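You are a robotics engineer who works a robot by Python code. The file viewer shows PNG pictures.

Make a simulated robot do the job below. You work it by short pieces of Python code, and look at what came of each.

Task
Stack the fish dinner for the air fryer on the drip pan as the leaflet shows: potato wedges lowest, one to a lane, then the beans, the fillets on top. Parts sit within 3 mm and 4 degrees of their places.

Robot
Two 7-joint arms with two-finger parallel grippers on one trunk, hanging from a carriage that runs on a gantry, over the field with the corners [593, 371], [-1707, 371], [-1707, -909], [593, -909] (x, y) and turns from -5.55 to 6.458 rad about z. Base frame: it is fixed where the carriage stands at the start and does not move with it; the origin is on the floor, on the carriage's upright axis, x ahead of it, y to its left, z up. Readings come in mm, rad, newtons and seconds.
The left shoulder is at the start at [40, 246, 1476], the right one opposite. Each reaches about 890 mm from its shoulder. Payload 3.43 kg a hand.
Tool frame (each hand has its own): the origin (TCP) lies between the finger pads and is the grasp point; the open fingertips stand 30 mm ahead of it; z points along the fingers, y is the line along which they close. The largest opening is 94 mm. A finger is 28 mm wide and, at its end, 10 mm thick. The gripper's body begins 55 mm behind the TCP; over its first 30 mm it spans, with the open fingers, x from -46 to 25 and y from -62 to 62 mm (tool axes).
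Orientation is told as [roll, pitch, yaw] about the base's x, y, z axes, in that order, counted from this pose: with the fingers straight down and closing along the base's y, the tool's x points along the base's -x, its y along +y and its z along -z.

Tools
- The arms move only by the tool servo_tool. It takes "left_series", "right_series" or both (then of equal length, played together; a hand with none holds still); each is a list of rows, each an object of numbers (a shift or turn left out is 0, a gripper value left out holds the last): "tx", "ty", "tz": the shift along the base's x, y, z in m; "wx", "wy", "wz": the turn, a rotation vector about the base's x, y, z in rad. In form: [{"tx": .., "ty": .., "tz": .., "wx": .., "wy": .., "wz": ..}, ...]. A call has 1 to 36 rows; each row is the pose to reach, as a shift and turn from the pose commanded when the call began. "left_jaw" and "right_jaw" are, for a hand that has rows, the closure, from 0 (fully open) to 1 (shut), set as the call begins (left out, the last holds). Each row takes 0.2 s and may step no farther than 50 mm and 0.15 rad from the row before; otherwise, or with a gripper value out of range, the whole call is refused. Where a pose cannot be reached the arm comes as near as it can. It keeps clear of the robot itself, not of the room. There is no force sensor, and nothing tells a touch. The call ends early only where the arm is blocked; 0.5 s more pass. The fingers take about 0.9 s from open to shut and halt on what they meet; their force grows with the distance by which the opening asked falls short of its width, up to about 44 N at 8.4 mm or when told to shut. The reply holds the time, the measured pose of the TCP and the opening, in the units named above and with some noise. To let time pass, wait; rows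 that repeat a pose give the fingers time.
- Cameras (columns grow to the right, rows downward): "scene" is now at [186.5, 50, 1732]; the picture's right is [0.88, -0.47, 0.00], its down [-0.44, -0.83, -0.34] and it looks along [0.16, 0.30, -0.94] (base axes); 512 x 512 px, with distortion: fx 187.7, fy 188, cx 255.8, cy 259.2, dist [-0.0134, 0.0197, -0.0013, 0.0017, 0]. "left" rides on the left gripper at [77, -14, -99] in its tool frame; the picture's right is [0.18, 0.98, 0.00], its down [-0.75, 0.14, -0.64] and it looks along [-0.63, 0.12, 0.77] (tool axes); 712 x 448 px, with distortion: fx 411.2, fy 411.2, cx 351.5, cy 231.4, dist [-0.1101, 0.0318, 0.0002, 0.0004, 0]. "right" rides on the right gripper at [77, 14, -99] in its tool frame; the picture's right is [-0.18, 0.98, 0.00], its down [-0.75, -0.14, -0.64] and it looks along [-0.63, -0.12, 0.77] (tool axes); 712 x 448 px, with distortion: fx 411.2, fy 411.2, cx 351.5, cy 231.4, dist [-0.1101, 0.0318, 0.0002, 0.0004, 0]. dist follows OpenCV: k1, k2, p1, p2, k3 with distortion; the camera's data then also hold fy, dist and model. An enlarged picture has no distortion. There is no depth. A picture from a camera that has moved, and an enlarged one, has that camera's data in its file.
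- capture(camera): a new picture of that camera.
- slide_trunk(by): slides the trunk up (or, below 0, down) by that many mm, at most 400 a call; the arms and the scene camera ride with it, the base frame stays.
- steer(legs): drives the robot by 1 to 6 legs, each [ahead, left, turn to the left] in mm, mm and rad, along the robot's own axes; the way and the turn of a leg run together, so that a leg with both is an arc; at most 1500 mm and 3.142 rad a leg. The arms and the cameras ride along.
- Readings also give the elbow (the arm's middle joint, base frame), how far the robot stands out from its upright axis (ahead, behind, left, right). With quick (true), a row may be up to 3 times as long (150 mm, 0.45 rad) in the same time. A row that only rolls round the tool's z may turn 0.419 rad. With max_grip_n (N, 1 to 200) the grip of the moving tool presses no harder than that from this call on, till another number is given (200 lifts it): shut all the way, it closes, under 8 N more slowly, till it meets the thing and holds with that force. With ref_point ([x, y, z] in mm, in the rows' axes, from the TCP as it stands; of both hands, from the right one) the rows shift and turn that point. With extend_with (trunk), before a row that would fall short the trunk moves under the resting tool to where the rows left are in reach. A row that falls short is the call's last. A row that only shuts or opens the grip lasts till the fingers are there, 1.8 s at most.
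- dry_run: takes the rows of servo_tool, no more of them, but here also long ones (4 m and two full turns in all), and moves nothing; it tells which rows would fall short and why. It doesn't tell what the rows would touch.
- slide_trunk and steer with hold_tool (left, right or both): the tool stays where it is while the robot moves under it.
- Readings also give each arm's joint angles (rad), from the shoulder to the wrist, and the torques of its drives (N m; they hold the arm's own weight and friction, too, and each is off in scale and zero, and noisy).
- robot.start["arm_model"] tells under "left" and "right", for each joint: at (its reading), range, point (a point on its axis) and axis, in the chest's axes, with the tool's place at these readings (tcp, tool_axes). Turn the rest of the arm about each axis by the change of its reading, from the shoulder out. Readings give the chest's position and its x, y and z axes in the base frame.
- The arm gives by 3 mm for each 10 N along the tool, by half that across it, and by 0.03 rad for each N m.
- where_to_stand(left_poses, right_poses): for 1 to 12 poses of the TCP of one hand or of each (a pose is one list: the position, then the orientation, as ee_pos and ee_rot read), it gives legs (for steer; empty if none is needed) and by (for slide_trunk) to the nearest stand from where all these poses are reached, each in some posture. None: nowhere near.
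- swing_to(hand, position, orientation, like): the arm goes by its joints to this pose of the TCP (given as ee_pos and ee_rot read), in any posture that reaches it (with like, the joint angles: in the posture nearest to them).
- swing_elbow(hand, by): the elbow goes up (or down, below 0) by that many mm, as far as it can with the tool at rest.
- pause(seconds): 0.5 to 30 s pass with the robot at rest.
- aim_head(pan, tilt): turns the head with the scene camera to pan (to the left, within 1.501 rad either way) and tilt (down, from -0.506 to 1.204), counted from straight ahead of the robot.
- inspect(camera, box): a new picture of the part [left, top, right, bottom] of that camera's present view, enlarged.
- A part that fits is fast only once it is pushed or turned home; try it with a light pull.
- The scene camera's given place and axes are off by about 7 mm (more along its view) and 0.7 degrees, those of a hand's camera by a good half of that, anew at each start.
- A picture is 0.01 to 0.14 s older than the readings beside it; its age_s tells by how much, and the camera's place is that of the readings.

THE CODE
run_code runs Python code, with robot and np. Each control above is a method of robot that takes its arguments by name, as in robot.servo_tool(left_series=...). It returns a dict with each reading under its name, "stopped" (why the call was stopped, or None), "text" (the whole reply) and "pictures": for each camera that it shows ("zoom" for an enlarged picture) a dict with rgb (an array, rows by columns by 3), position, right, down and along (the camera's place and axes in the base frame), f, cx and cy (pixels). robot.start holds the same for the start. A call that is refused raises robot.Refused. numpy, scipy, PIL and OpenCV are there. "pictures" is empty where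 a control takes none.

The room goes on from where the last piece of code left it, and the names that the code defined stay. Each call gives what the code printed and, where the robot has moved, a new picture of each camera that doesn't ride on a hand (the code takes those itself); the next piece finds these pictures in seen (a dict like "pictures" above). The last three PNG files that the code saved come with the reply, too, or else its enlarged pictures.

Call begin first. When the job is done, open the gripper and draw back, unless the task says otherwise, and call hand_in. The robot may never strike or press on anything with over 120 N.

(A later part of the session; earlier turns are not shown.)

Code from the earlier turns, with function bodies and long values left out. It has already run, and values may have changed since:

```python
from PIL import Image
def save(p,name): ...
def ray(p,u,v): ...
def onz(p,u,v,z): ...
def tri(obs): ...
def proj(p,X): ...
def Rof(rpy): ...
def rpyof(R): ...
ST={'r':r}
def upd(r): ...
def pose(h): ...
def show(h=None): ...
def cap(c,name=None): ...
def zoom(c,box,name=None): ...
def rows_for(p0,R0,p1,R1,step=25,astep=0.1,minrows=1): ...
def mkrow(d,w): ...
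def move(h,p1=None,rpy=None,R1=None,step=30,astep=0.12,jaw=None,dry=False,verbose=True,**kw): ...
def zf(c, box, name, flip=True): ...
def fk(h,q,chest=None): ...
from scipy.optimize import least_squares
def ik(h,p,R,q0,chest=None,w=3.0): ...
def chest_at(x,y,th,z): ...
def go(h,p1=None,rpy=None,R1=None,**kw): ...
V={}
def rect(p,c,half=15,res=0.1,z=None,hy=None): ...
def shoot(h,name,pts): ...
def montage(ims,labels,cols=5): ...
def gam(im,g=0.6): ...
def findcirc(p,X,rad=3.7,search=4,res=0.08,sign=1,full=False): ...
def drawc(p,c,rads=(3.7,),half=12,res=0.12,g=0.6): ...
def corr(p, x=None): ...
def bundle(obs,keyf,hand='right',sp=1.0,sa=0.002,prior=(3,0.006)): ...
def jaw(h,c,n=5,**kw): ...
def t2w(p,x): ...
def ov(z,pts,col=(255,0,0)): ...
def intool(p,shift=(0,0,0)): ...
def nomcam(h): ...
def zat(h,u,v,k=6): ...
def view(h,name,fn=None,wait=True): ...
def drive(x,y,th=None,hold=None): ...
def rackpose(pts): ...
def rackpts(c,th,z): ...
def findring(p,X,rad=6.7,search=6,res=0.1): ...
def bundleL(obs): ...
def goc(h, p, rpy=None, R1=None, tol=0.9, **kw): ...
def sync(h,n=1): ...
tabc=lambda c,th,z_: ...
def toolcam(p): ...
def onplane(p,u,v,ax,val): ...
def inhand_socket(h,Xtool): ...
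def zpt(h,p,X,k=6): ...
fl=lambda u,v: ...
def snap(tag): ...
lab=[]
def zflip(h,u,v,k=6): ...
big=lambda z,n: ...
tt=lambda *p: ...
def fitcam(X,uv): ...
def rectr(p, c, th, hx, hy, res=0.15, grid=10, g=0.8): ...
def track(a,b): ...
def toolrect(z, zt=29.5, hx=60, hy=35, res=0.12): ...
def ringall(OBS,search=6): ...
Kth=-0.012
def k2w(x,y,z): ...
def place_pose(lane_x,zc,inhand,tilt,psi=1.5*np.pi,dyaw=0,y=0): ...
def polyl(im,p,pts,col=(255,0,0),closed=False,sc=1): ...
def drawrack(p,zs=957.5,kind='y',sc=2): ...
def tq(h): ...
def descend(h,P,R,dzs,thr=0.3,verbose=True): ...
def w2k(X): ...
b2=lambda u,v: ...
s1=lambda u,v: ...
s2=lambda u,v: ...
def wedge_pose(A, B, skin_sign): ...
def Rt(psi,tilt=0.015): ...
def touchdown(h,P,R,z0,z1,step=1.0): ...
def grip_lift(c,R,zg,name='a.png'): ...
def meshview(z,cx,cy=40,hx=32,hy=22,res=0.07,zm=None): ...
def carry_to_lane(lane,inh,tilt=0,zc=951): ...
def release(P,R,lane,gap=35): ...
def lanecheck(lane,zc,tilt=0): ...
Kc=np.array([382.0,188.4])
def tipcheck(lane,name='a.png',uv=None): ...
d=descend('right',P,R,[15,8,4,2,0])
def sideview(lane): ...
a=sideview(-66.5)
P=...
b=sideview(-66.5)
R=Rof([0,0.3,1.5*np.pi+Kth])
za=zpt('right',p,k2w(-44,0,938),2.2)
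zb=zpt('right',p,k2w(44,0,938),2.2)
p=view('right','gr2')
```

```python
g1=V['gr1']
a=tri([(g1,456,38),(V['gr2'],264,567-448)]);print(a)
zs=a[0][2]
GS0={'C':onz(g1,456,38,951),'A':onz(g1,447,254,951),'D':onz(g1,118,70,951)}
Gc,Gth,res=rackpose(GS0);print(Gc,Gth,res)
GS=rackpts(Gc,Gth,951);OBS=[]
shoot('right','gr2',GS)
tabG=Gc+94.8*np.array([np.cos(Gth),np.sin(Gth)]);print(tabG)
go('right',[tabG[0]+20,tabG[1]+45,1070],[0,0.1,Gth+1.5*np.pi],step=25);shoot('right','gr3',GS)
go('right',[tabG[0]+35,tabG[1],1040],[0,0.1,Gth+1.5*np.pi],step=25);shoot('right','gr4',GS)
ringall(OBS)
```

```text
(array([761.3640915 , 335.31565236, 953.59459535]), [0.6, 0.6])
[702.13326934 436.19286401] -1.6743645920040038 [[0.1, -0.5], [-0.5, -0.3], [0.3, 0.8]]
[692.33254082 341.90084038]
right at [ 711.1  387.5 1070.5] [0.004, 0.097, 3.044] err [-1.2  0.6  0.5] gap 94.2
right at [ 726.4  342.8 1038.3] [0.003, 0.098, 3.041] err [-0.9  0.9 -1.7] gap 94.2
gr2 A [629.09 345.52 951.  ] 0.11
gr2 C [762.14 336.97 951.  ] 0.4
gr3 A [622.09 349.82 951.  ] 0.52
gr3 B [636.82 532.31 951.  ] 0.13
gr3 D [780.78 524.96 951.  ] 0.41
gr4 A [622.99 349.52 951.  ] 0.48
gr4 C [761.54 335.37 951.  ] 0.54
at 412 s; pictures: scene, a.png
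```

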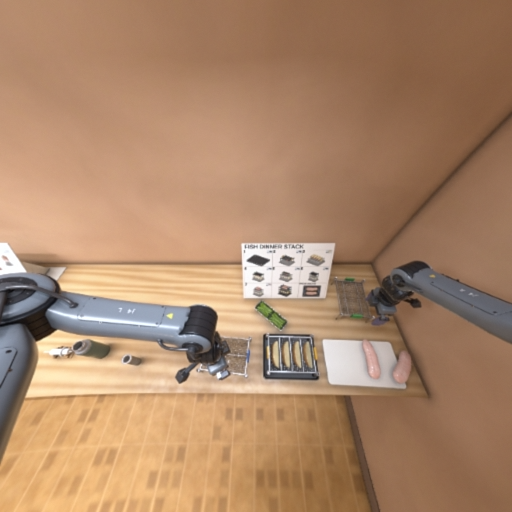

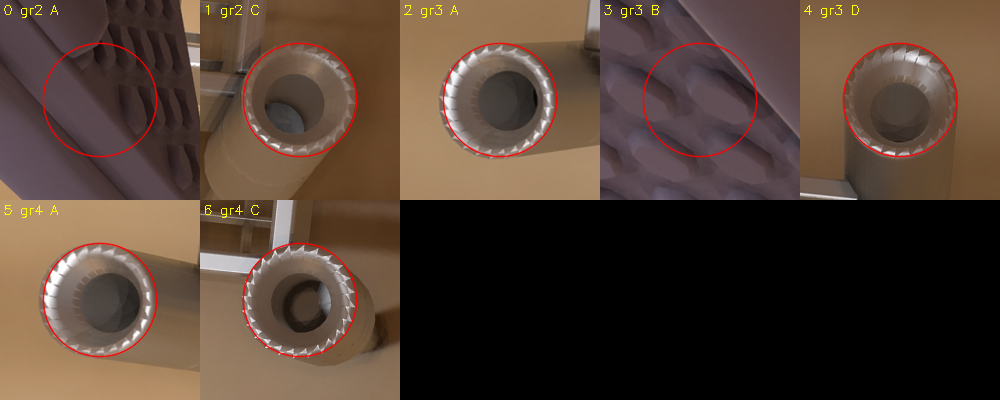

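```python
R=Rof([0,0,3.041])
go('right',[692.6,342.7,1005],R1=R,step=15,jaw=0.75,max_grip_n=200)
go('right',[692.6,342.7,977],R1=R,step=6)
view('right','tmp');z=zat('right',340,170,3);save(z,'a.png');tcz=toolcam(z)
im=np.ascontiguousarray(z['rgb'].copy())
polyl(im,tcz,[[22,-3.2,17],[22,3.2,17],[-22,3.2,17],[-22,-3.2,17]],closed=True);polyl(im,tcz,[[22,-3.2,48],[22,3.2,48]])
Image.fromarray(im).save('a.png')
```

```text
right at [ 693.1  343.1 1004.2] [0.004, 0.0, 3.042] err [ 0.5  0.4 -0.8] gap 24.0
right at [691.9 342.9 975.6] [0.004, 0.0, 3.042] err [-0.7  0.2 -1.4] gap 24.0
at 415 s; pictures: scene, a.png
```

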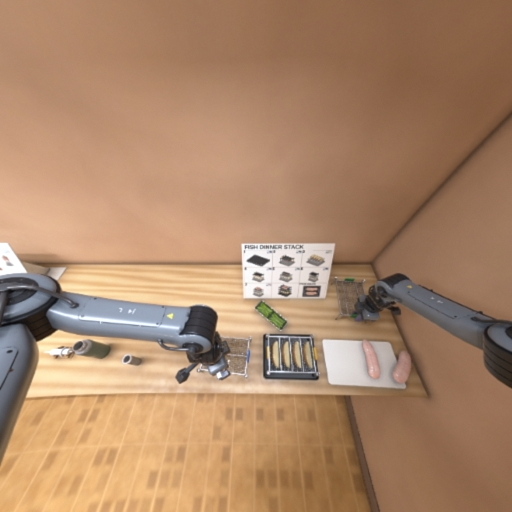

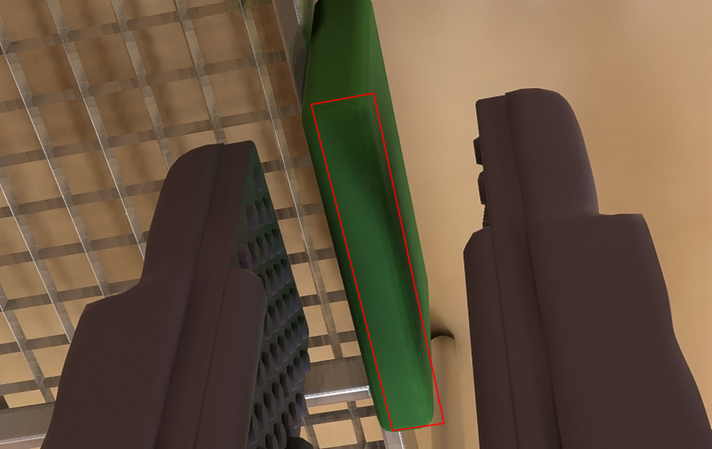

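```python
go('right',[692.7,343.3,976.2],R1=R,step=6)
jaw('right',1,n=7,max_grip_n=200)
gB=view('right','tmp');zt0=inhand_socket('right',[-69.4,-189,23])
assert ST['r']['right_finger_gap']<7.2
go('right',[692.7,343.3,996],R1=R,step=3)
gC=view('right','tmp');zt1=inhand_socket('right',[-69.4,-189,23])
Image.fromarray(np.vstack([w['rgb'] for w in (gB,gC)])).save('b.png')
Image.fromarray(np.vstack([w['rgb'] for w in (zt0,zt1)])).save('c.png')
```

```text
right at [694.8 343.6 976.2] [0.004, 0.0, 3.042] err [2.1 0.3 0. ] gap 24.0
right gap 6.6 None
right at [690.5 342.6 997.2] [0.004, 0.0, 3.042] err [-2.2 -0.7  1.2] gap 6.6
at 421 s; pictures: scene, b.png, c.png
```

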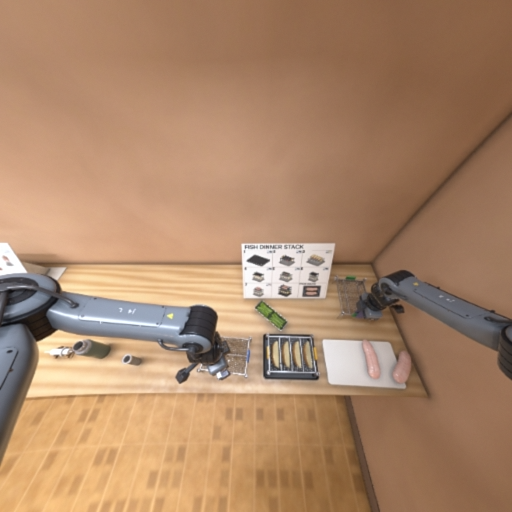

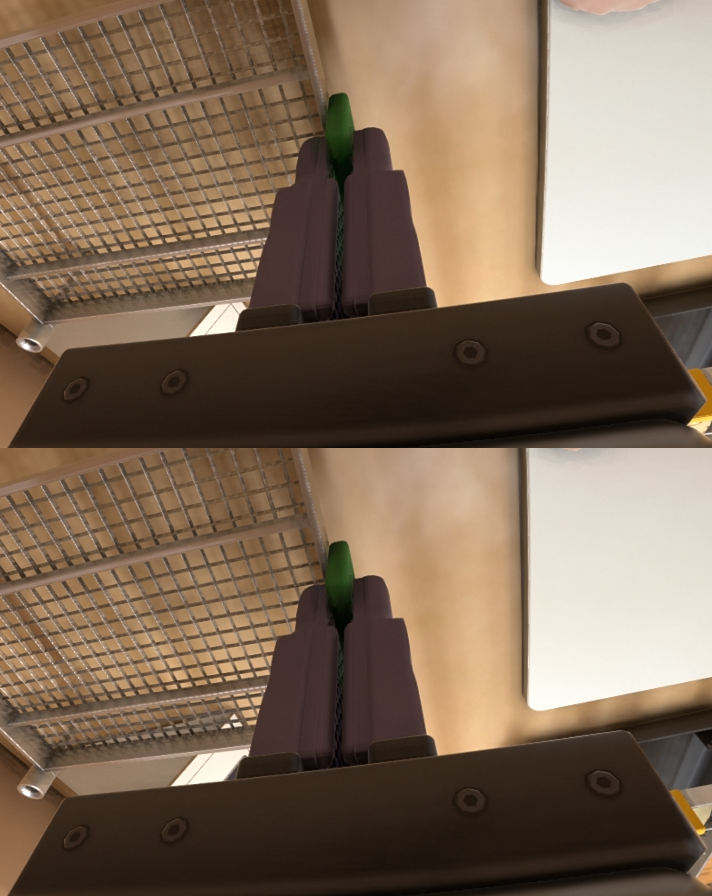

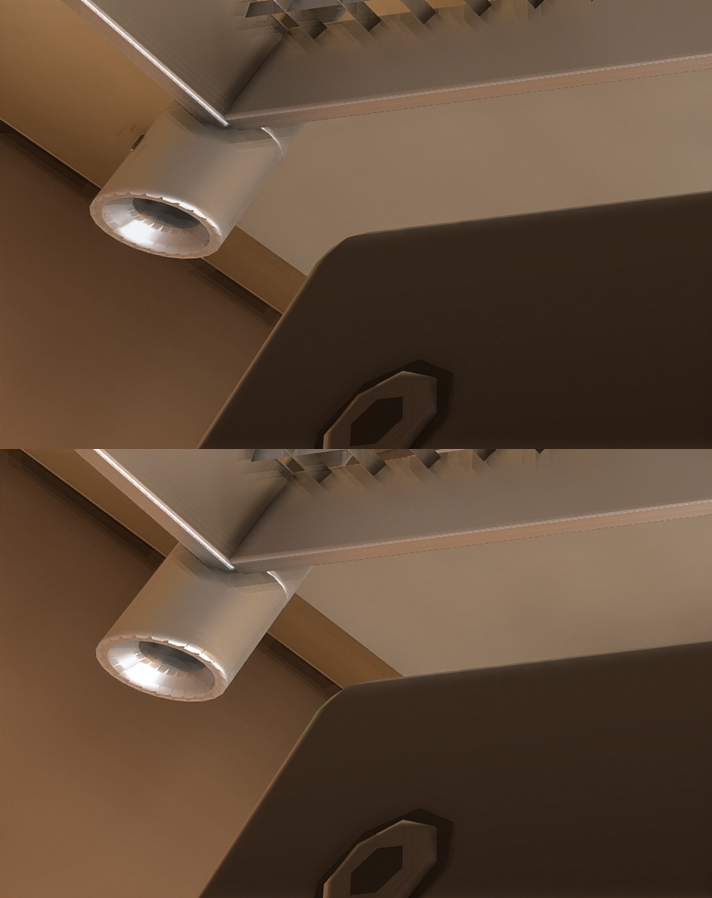

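```python
a0=onplane(zt0,156,224,2,24.2);print(a0,onplane(zt1,162,218,1,a0[1]))
go('right',[692.7,343.3,1095],R1=R,step=12)
go('right',[640,250,1095],R1=R,step=15)
R=Rof([0,0,1.5*np.pi+Kth])
go('right',[560,215,1095],R1=R,step=15,astep=0.07)
P=k2w(94.8,0,1060)
go('right',P+[0,0,35],R1=R,step=15);go('right',P+[0,0,4],R1=R,step=6);show('right')
go('left',[190,70,1075],[0,-0.15,0.75],step=25);show('left')
p=view('left','h1');Image.fromarray(p['rgb'][::-1,::-1]).save('a.png')
KS=rackpts(Kc,Kth,957.5)
HZ={k:zpt('left',p,KS[k]+[0,0,5]) for k in 'ABCD'}
Image.fromarray(montage([gam(HZ[k]['rgb'][::-1,::-1],.8) for k in 'DCBA'],list('DCBA'),2)).save('b.png')
```

```text
[ -70.64928062 -190.07961663   24.2       ] [ -70.80797947 -190.07961663   25.12277906]
right at [ 693.9  341.4 1095.3] [0.005, -0.002, 3.042] err [ 1.2 -1.9  0.3] gap 6.6
right at [ 639.3  250.3 1095.3] [0.005, -0.002, 3.042] err [-0.7  0.3  0.3] gap 6.6
right at [ 559.5  214.6 1095.1] [0.001, -0.001, -1.58] err [-0.5 -0.4  0.1] gap 6.6
right at [ 477.3  187.6 1093.6] [0.001, -0.003, -1.585] err [ 0.5  0.3 -1.4] gap 6.6
right at [ 478.4  186.2 1064.3] [0.001, -0.001, -1.585] err [ 1.6 -1.1  0.3] gap 6.6
right [478.4, 186.2, 1064.3] [0.001, -0.001, -1.585] gap 6.6 elbow [719.7, 125.5, 1473.8] q [1.452, 0.789, -2.086, 2.012, -1.052, -0.321, -0.396]
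t 433.3 stopped None base [253.9, -167.9, 1.575] chest z 1517.6
left at [ 189.4   68.4 1075.3] [-0.003, -0.147, 0.751] err [-0.6 -1.6  0.3] gap 93.3
left [189.4, 68.4, 1075.3] [-0.003, -0.147, 0.751] gap 93.3 elbow [-78.5, 184.3, 1425.9] q [1.326, 0.326, -2.054, 2.231, -1.159, -0.649, 2.573]
t 434.9 stopped None base [253.8, -167.9, 1.575] chest z 1517.5
at 435 s; pictures: scene, a.png, b.png
```

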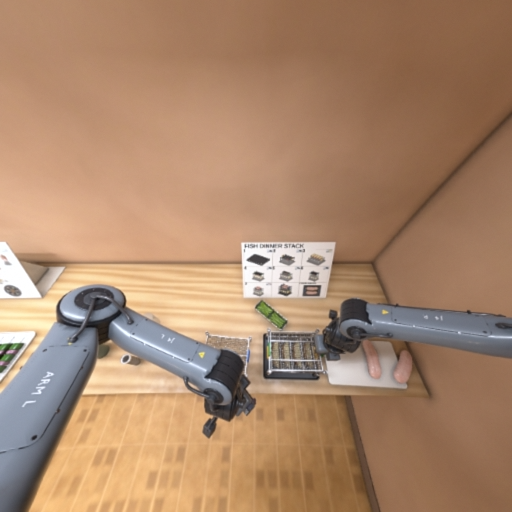

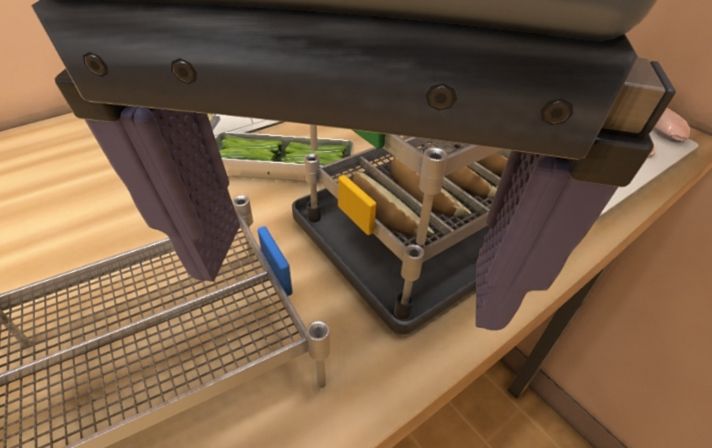

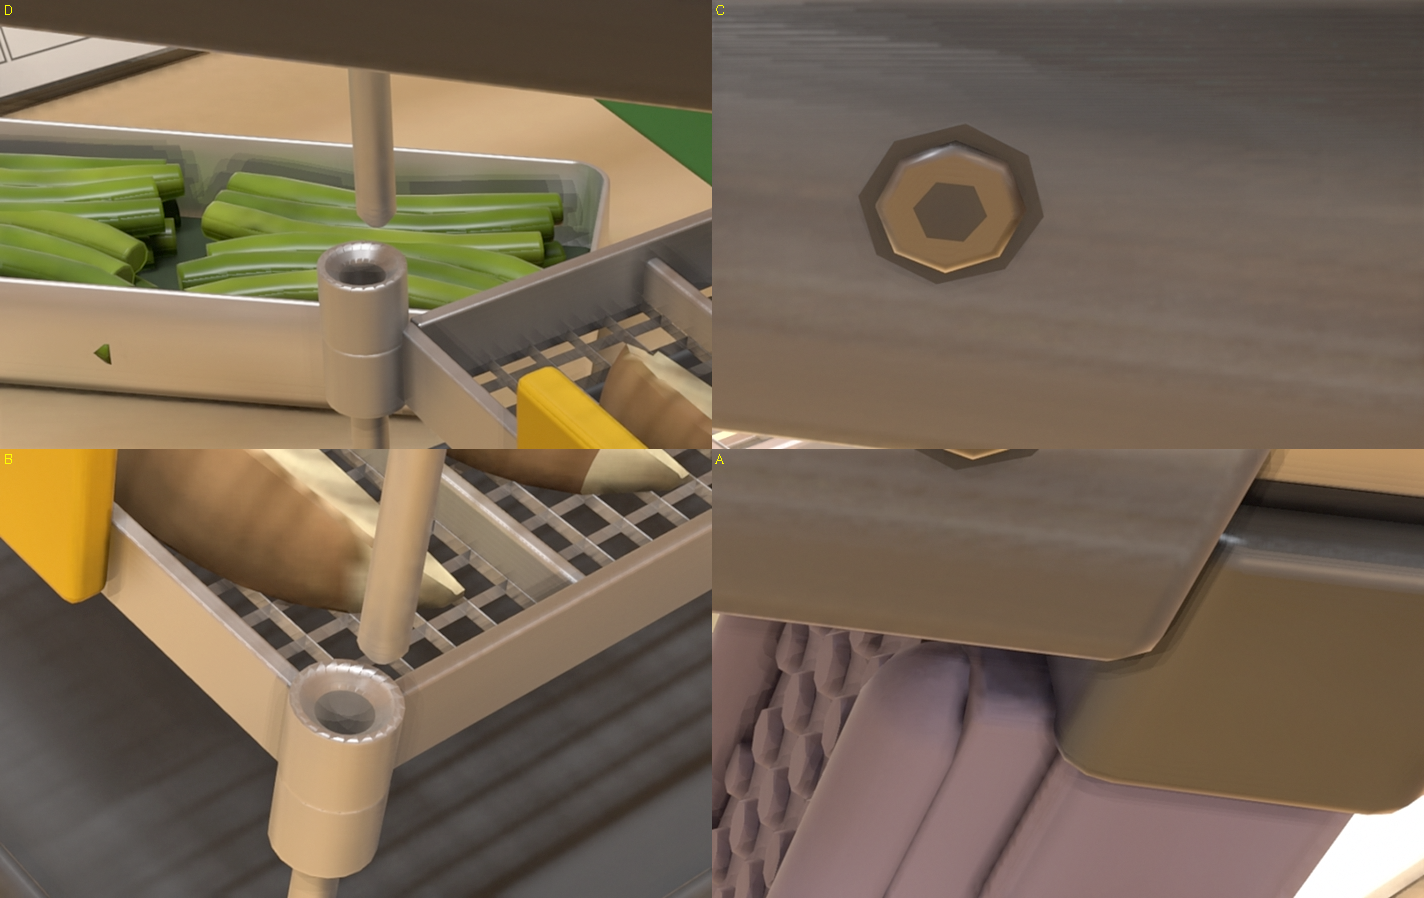

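```python
go('left',[170,230,1075],[0,-0.15,-0.2],step=25)
p=view('left','h2');Image.fromarray(p['rgb'][::-1,::-1]).save('a.png')
HZ2={k:zpt('left',p,KS[k]+[0,0,5]) for k in 'BD'}
ims=[gam(HZ2[k]['rgb'][::-1,::-1],.8) for k in 'DB']
go('left',[200,60,1085],[0,-0.15,0.4],step=25)
try:
    go('left',[300,30,1075],[0,-0.25,0.6],step=25)
except RuntimeError as e: print(e)
p=view('left','h3');show('left')
HZ3={k:zpt('left',p,KS[k]+[0,0,5]) for k in 'AB'}
ims+=[gam(HZ3[k]['rgb'][::-1,::-1],.8) for k in 'BA']
Image.fromarray(montage(ims,['D2','B2','B3','A3'],2)).save('b.png')
```

```text
left at [ 170.3  230.4 1076.8] [0.002, -0.147, -0.205] err [0.3 0.4 1.8] gap 93.3
left at [ 198.4   57.8 1083.8] [0.0, -0.152, 0.401] err [-1.6 -2.2 -1.2] gap 93.3
left at [ 300.6   30.3 1074.8] [0.002, -0.246, 0.6] err [ 0.6  0.3 -0.2] gap 93.3
left [300.6, 30.3, 1074.9] [0.002, -0.246, 0.598] gap 93.3 elbow [33.2, 186.0, 1392.6] q [1.223, -0.002, -2.009, 2.079, -1.22, -0.731, 2.618]
t 441.8 stopped None base [253.9, -167.9, 1.575] chest z 1520.3
at 442 s; pictures: scene, a.png, b.png
```

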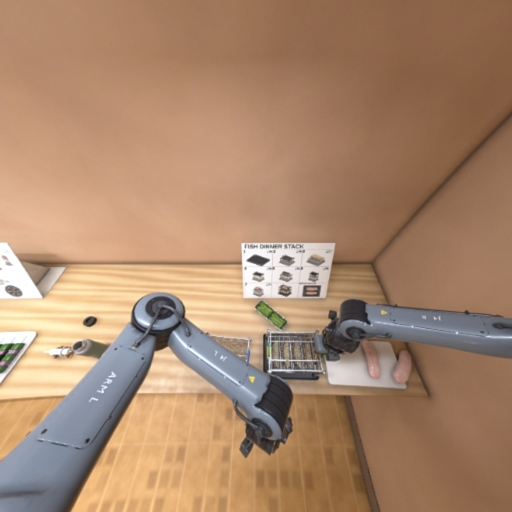

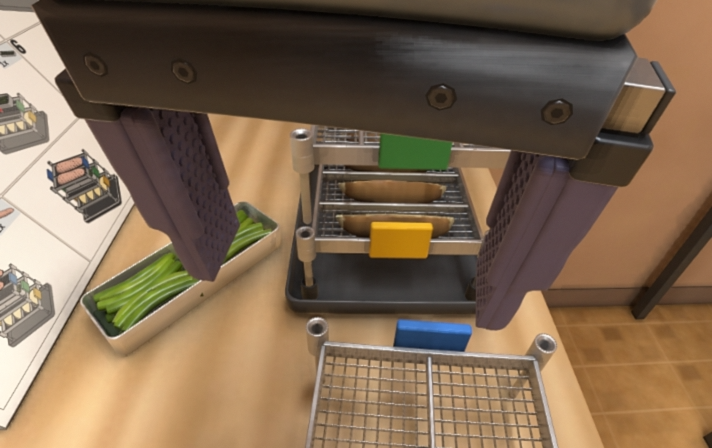

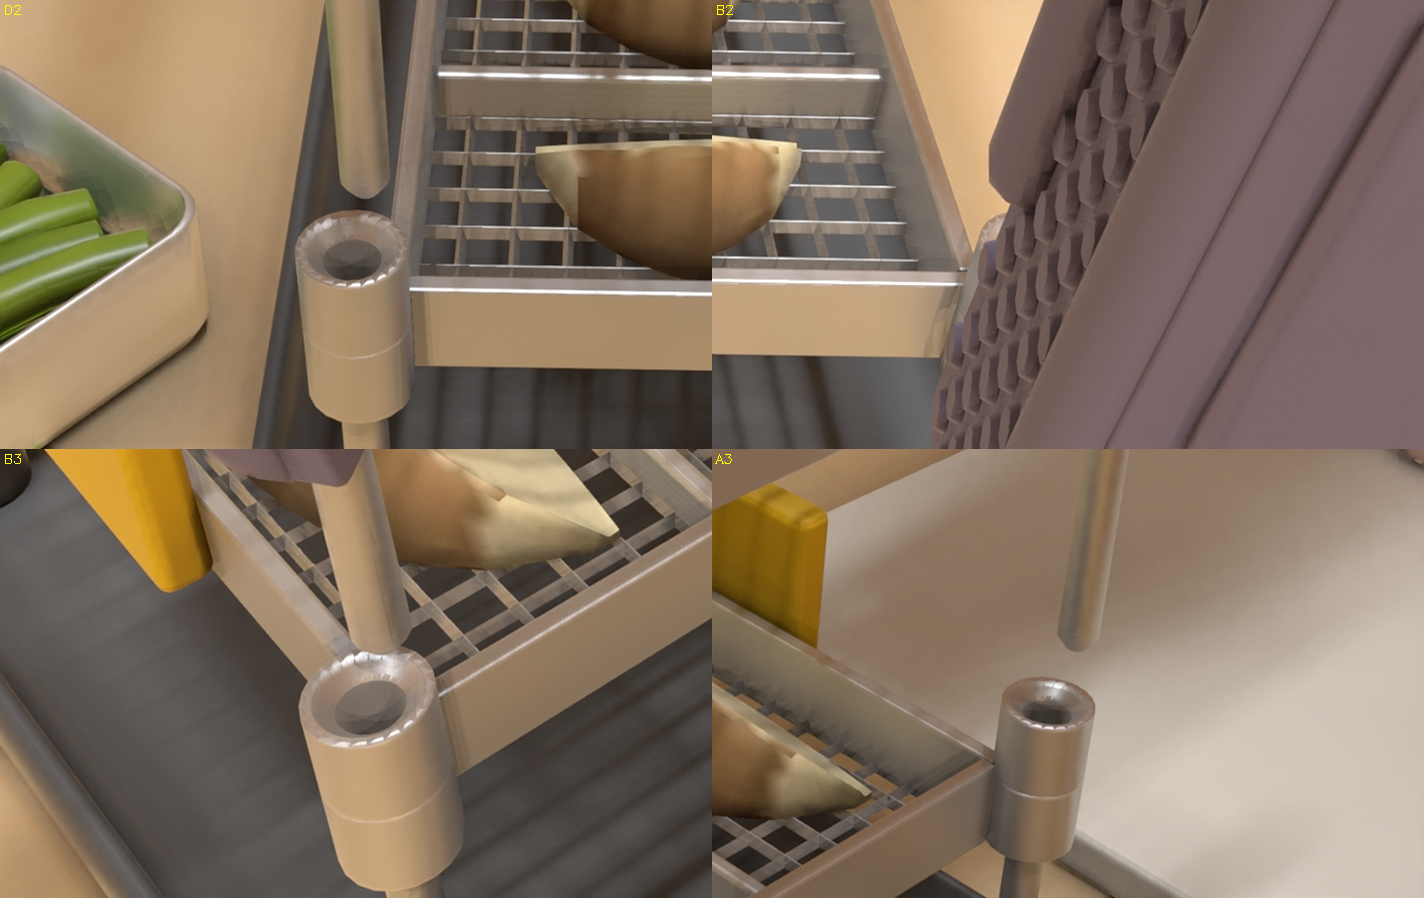

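```python
def solve_off(meas,KS):
    # meas: (zoom, key, socket uv, leg uv) in upright pictures; leg uv = centre of the shaft's lower end
    def f(x):
        r=[]
        for z,k,s,l in meas:
            S=onz(z,*fl(*s),KS[k][2]);rel=KS[k][:2]-Kc
            L=S+[x[0]-x[2]*rel[1],x[1]+x[2]*rel[0],x[3]+x[4]*rel[0]/94.5]
            r+=list(proj(z,L)[0]-np.array(fl(*l)))
        return np.r_[r,x[4]*2,x[2]*100]
    s=least_squares(f,[0,0,0,8,0]);print('dx,dy,dyaw,dz,slope',s.x.round(4),'res',s.fun.round(1));return s.x
x=solve_off([(HZ['D'],'D',(362,266),(376,210)),(HZ['B'],'B',(347,700-449),(385,641-449)),(HZ2['D'],'D',(352,249),(364,180)),(HZ3['B'],'B',(369,697-449),(381,629-449)),(HZ3['A'],'A',(1048-712,703-449),(1079-712,636-449))],KS)
```

```text
dx,dy,dyaw,dz,slope [ 1.99010e+00 -1.75500e+00  1.90000e-03  1.07882e+01  5.89900e-01] res [-0.6 -0.3  1.6  0.1 -0.8  3.  -1.1 -1.7  2.5  0.2  1.2  0.2]
at 442 s; pictures: none, as the robot has not moved
```

```python
P=np.array([P[0]-2.0,P[1]+1.6,0]);R=Rof([0,0,1.5*np.pi+Kth-0.002])
def snap2(h,ho,tag,pts,k=3.5):
    p=view(ho,'tmp')
    im=np.vstack([gam(zpt(ho,p,X,k)['rgb'][::-1,::-1],.8)[:,200:512] for X in pts]);ims.append(im);lab.append(tag);print(tag,ST['r'][h+'_ee_pos'],ST['r'][h+'_ee_rot'],ST['r'][h+'_joint torques'])
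ims=[];lab=[]
for z_ in [1058,1052,1047,1043]:
    go('right',P+[0,0,z_],R1=R,step=2,verbose=False);snap2('right','left',str(z_),[KS['A']+[0,0,18],KS['B']+[0,0,12]])
Image.fromarray(montage(ims,lab,4)).save('a.png')
```

```text
1058 [475.2, 189.7, 1056.7] [0.001, -0.003, -1.581] [18.43, 1.06, 9.8, 1.76, 0.07, 0.08, 0.17]
1052 [474.4, 188.7, 1050.8] [0.001, -0.003, -1.581] [17.98, 0.86, 9.79, 1.79, 0.13, 0.14, 0.18]
1047 [475.2, 188.7, 1046.7] [0.001, -0.003, -1.581] [18.18, 1.01, 9.9, 1.8, 0.13, 0.05, 0.15]
1043 [473.5, 188.3, 1041.5] [-0.003, 0.0, -1.584] [17.84, 0.75, 9.37, 2.58, 0.02, 0.28, 0.2]
at 448 s; pictures: scene, a.png
```

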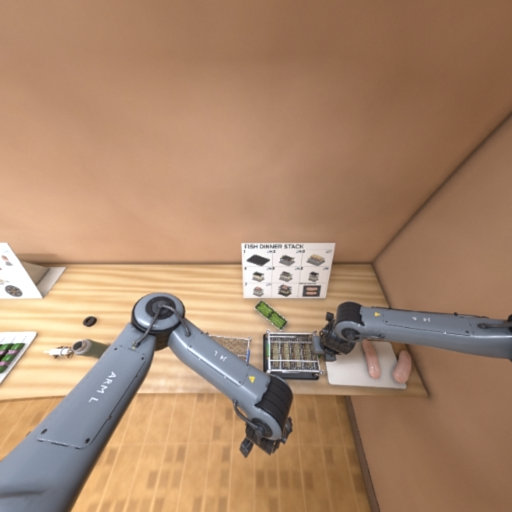

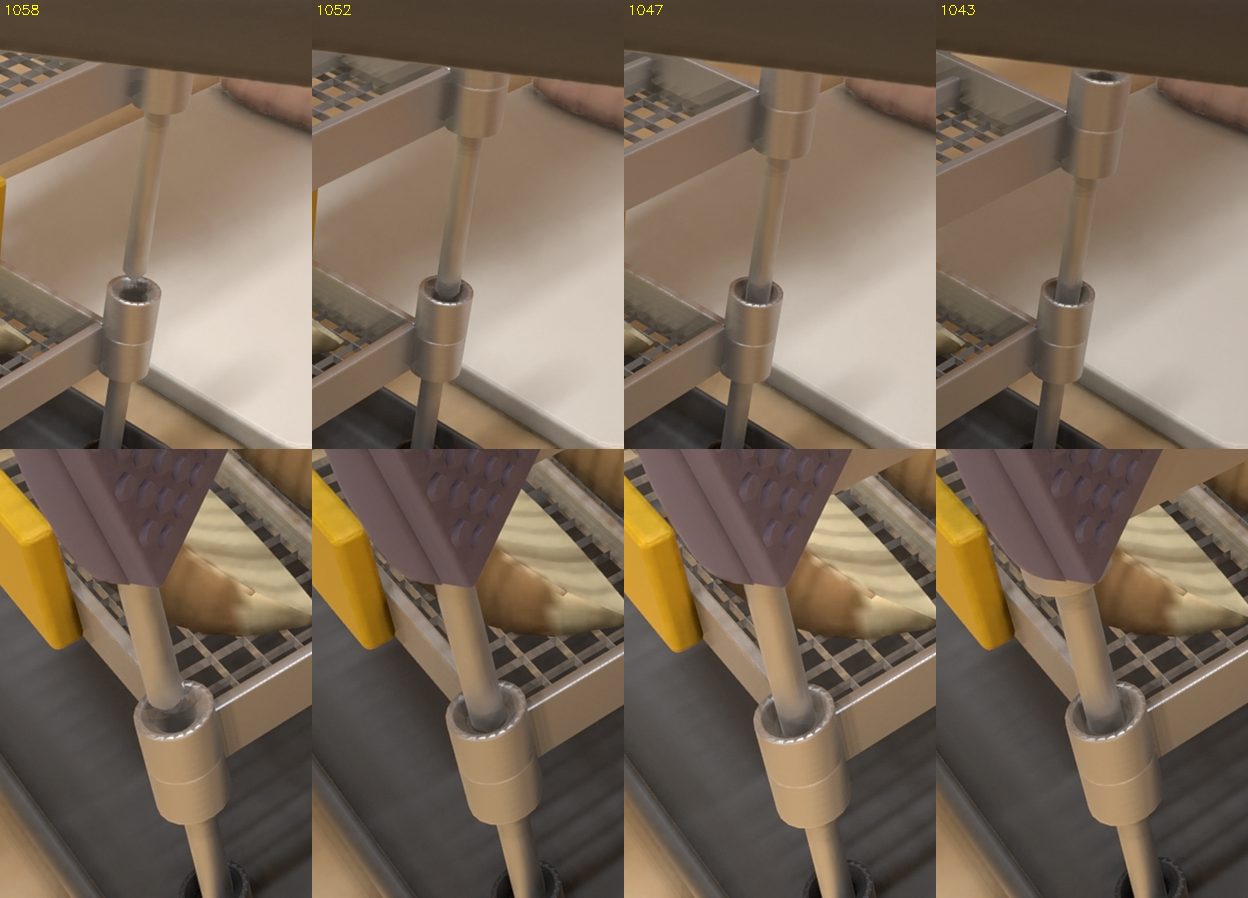

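```python
ims=[];lab=[]
for z_ in [1041,1039,1037.5,1036]:
    go('right',P+[0,0,z_],R1=R,step=2,verbose=False);snap2('right','left',str(z_),[KS['A']+[0,0,18],KS['B']+[0,0,12]])
Image.fromarray(montage(ims,lab,4)).save('a.png')
```

```text
1041 [473.6, 188.3, 1041.3] [-0.004, 0.0, -1.584] [17.02, 0.9, 8.08, 1.32, 0.23, -0.28, 0.13]
1039 [473.6, 188.4, 1041.3] [-0.001, 0.0, -1.581] [15.78, 0.59, 7.87, 0.27, 0.29, -0.26, 0.14]
right at [ 473.6  188.4 1041.3] [-0.001, 0.0, -1.581] err [-1.2 -0.5  3.8] gap 6.6
1037.5 [473.6, 188.5, 1041.3] [-0.001, 0.0, -1.581] [14.45, 0.74, 6.76, -0.23, 0.46, -0.4, 0.22]
right at [ 473.6  188.5 1041.3] [-0.001, 0.0, -1.581] err [-1.2 -0.4  5.3] gap 6.6
1036 [473.6, 188.6, 1041.3] [-0.001, 0.0, -1.581] [14.11, 0.91, 6.68, -0.92, 0.65, -0.55, 0.09]
at 451 s; pictures: scene, a.png
```

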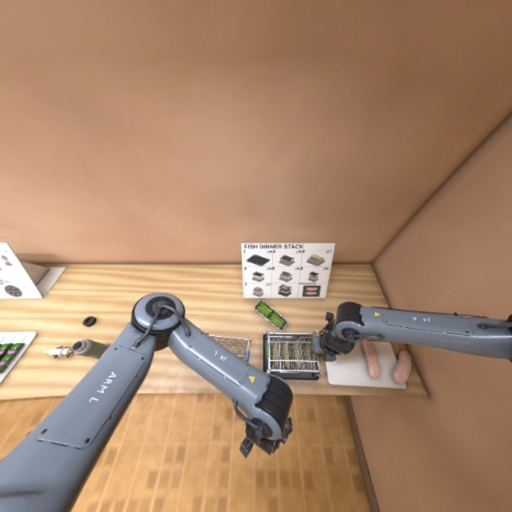

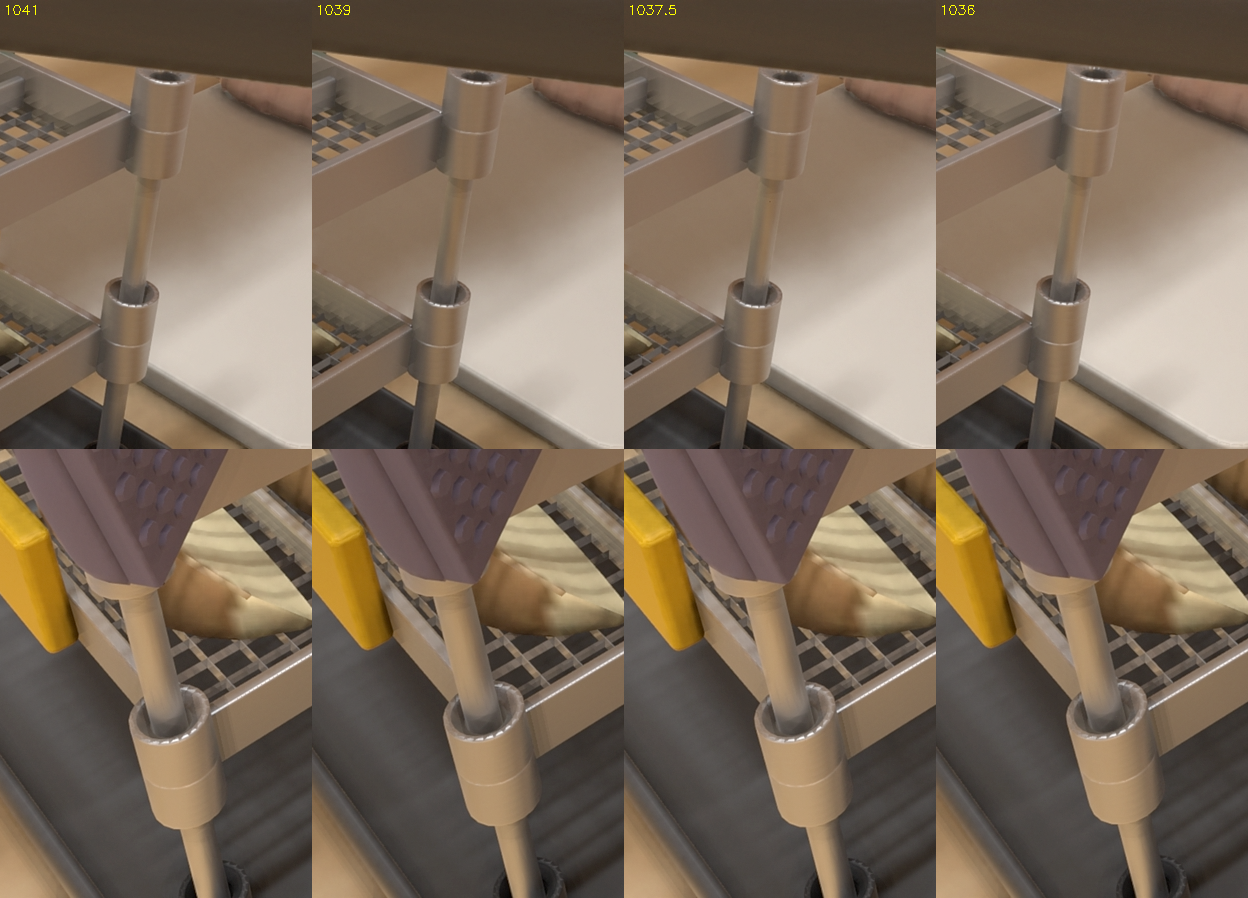

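```python
ims=[];lab=[]
go('right',P+[-0.5,0,1042.3],R1=R,step=2)
jaw('right',0.75,n=5);snap2('right','left','open',[KS['A']+[0,0,18],KS['B']+[0,0,12]])
go('right',P+[-0.5,0,1100],R1=R,step=10);snap2('right','left','up',[KS['A']+[0,0,18],KS['B']+[0,0,12]])
Image.fromarray(montage(ims,lab,4)).save('a.png')
go('left',[190,70,1110],[0,0,0.5],step=25);go('left',[60,150,1120],[0,0,0.3],step=30)
jaw('right',0,n=3)
go('right',[385,245,1130],[0,0.1,1.5*np.pi],step=25);show('right')
GK=rackpts(Kc,Kth,1017);OBS=[];shoot('right','t1',GK);save(V['t1'],'b.png')
for o in OBS:
    o['c'],o['s']=findring(o['z'],o['X'],search=6);print(o['pt'],o['c'].round(1),round(o['s'],2))
```

```text
right at [ 473.2  188.5 1041.4] [-0.001, 0.002, -1.583] err [-1.1 -0.4 -0.9] gap 6.6
right gap 23.3 None
open [472.6, 188.7, 1041.9] [-0.001, 0.002, -1.583] [17.26, 1.06, 9.08, 1.7, 0.0, -0.01, 0.14]
right at [ 473.1  188.2 1098.4] [-0.001, 0.002, -1.583] err [-1.2 -0.7 -1.6] gap 23.3
up [473.1, 188.2, 1098.5] [-0.001, 0.002, -1.583] [17.49, 0.3, 9.72, 1.12, -0.03, -0.06, 0.23]
left at [ 189.1   70.3 1108.6] [0.001, 0.0, 0.498] err [-0.9  0.3 -1.4] gap 93.3
left at [  58.5  149.9 1119.1] [-0.001, -0.002, 0.3] err [-1.5 -0.1 -0.9] gap 93.3
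right gap 93.3 None
right at [ 384.6  244.2 1130.9] [0.001, 0.102, -1.575] err [-0.4 -0.8  0.9] gap 93.3
right [384.6, 244.2, 1130.9] [0.001, 0.102, -1.575] gap 93.3 elbow [646.2, 175.7, 1500.5] q [1.552, 0.534, -1.965, 1.957, -1.182, -0.264, -0.173]
t 462.3 stopped None base [253.9, -167.9, 1.575] chest z 1519.6
A [ 473.3  119.1 1017. ] 0.17
B [ 284.4  121.7 1017. ] 0.43
C [ 474.7  258.4 1017. ] 0.28
D [ 285.9  260.3 1017. ] 0.62
at 463 s; pictures: scene, a.png, b.png
```

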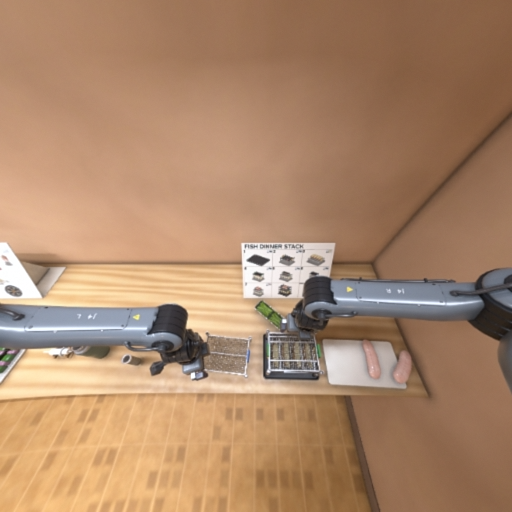

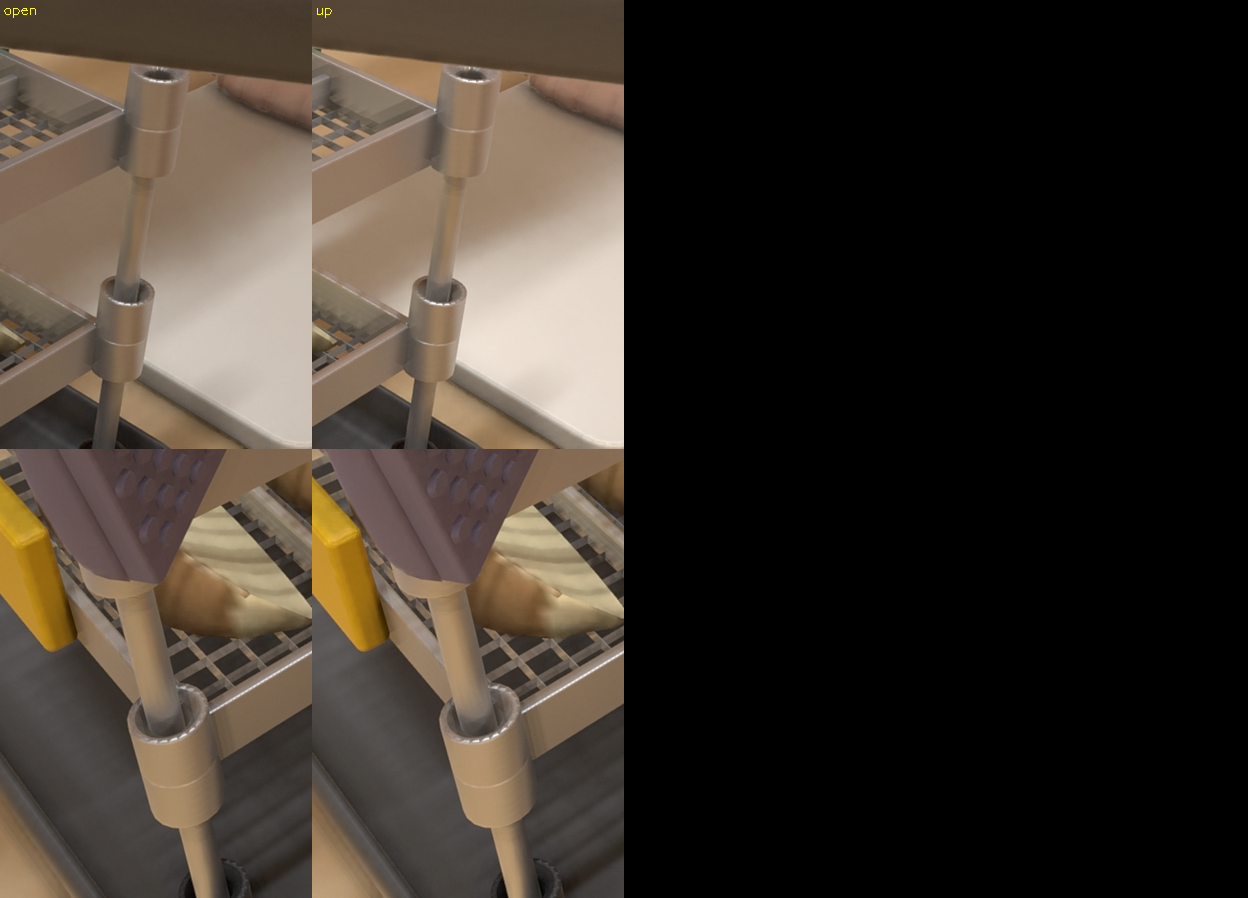

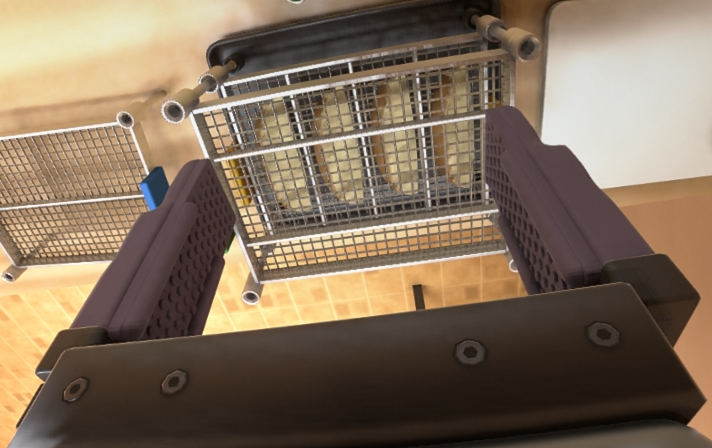

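```python
Kc,Kth,res=rackpose({o['pt']:o['c'] for o in OBS});print(Kc,Kth,res)
zt=zpt('right',V['t1'],k2w(0,0,1004),1.3);Image.fromarray(rectr(zt,k2w(0,0,1004.5),Kth,105,80,0.2)).save('b.png')
go('right',[330,360,1110],[0,0.1,1.25*np.pi],step=25)
go('right',[325,375,1050],[0,0.15,1.25*np.pi],step=25);show('right')
T1=view('right','tr1')
go('right',[330,345,1050],[0,0.15,0.75*np.pi],step=25);show('right')
T2=view('right','tr2')
Image.fromarray(np.vstack([T1['rgb'],T2['rgb']])).resize((1068,1344),Image.LANCZOS).save('a.png')
```

```text
[379.575 189.875] -0.01119865857503247 [[0.0, -0.3], [0.1, 0.2], [-0.2, 0.2], [0.0, -0.0]]
right at [ 329.   359.9 1108.6] [0.0, 0.094, -2.359] err [-1.  -0.1 -1.4] gap 93.3
right at [ 324.9  374.3 1050.7] [-0.002, 0.15, -2.352] err [-0.1 -0.7  0.7] gap 93.3
right [324.9, 374.3, 1050.7] [-0.002, 0.15, -2.352] gap 93.3 elbow [508.8, 203.3, 1435.5] q [1.365, 0.117, -1.948, 1.117, -1.159, -0.157, 0.25]
t 465.6 stopped None base [253.9, -167.9, 1.575] chest z 1519.2
right at [ 330.4  344.9 1050.1] [-0.004, 0.15, 2.356] err [ 0.4 -0.1  0.1] gap 93.3
right [330.4, 344.9, 1050.1] [-0.004, 0.15, 2.356] gap 93.3 elbow [494.5, 198.4, 1424.8] q [1.309, 0.082, -1.859, 0.979, -1.319, -0.031, 1.717]
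t 469.2 stopped None base [253.9, -167.9, 1.575] chest z 1522.6
at 470 s; pictures: scene, b.png, a.png
```

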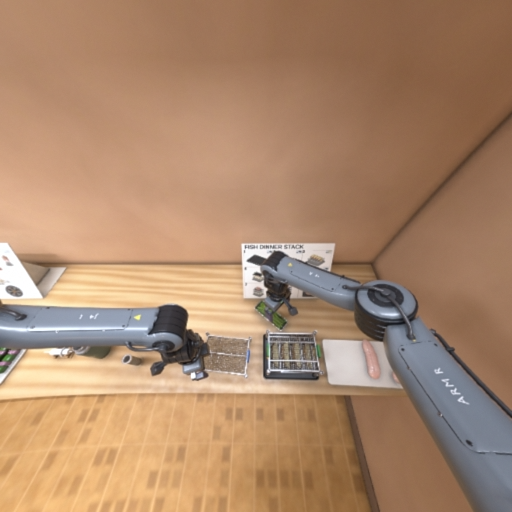

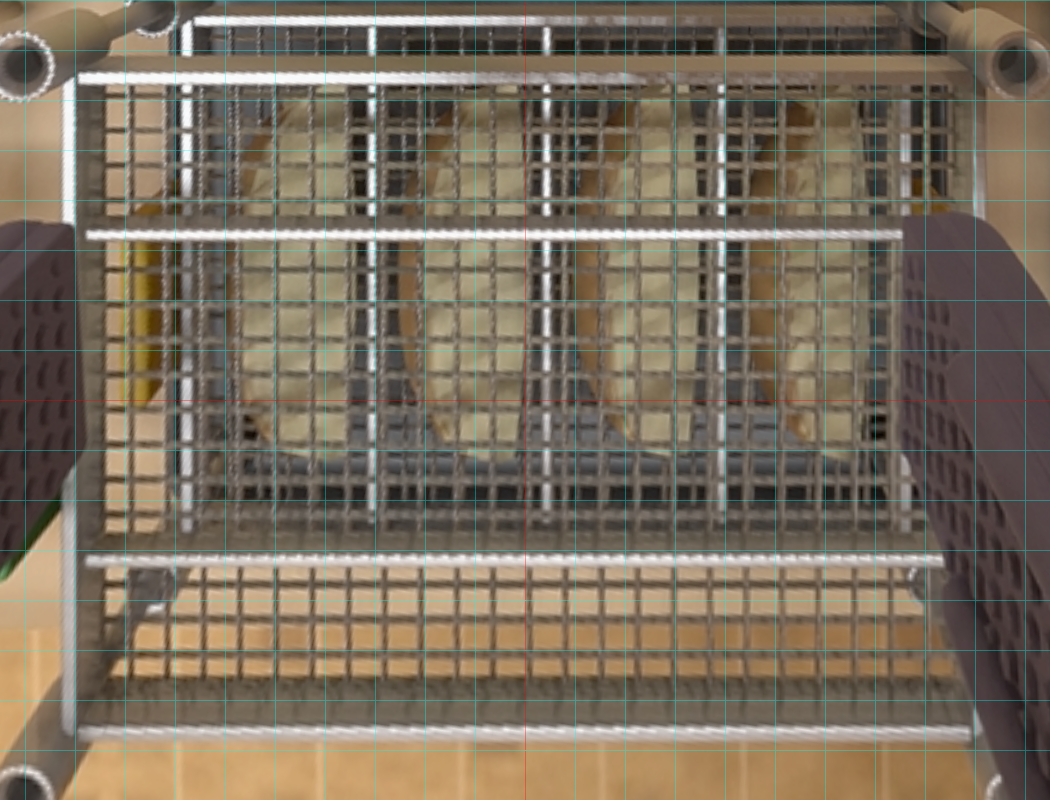

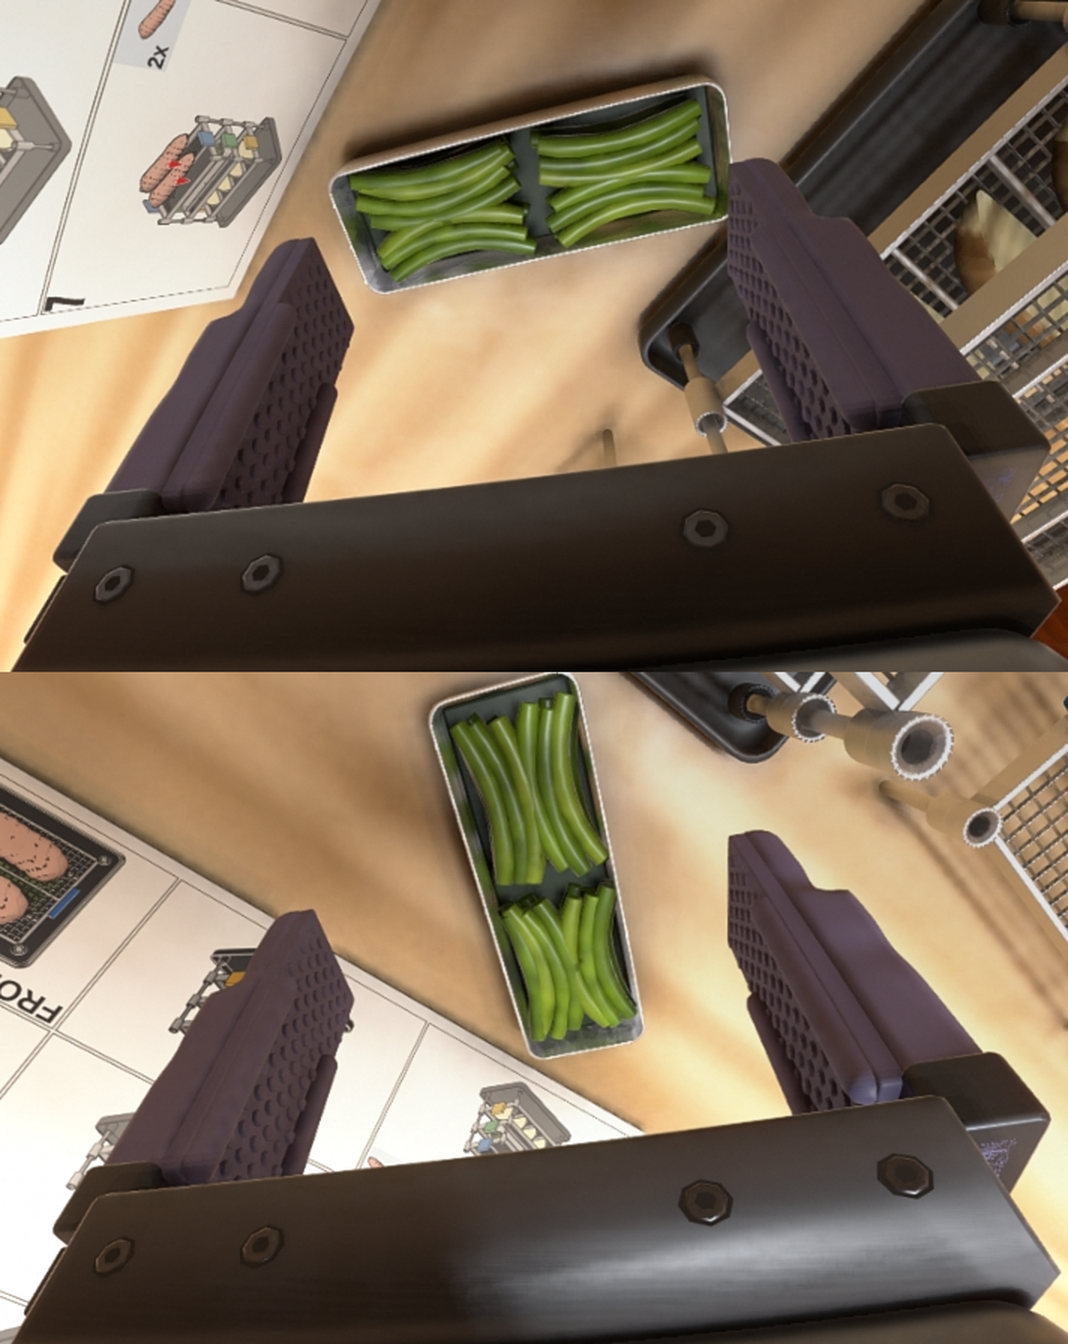

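```python
s2=lambda u,v:((u+.5)/1.5-.5,(v+.5)/1.5-.5-448)
a=tri([(T1,*s1(333,183)),(T2,*s2(532,1053))]);b=tri([(T1,*s1(380,291)),(T2,*s2(641,1037))]);c_=tri([(T1,*s1(720,86)),(T2,*s2(435,707))]);print(a,b,c_)
zr=np.mean([a[0][2],b[0][2],c_[0][2]]);cc=(b[0]+c_[0])/2;thT=np.arctan2(*(c_[0]-a[0])[1::-1]);print(cc,thT)
Image.fromarray(np.vstack([rectr(T,[cc[0],cc[1],zr],thT,95,45,0.17) for T in (T1,T2)])).save('a.png')
```

```text
(array([269.41043388, 432.53143419, 913.77541309]), [1.3, 1.3]) (array([236.30218484, 393.70010225, 916.12395991]), [0.4, 0.4]) (array([385.74046471, 328.85968624, 909.38592672]), [0.1, 0.1])
[311.02132478 361.27989424 912.75494331] -0.7279243461619421
at 470 s; pictures: a.png
```

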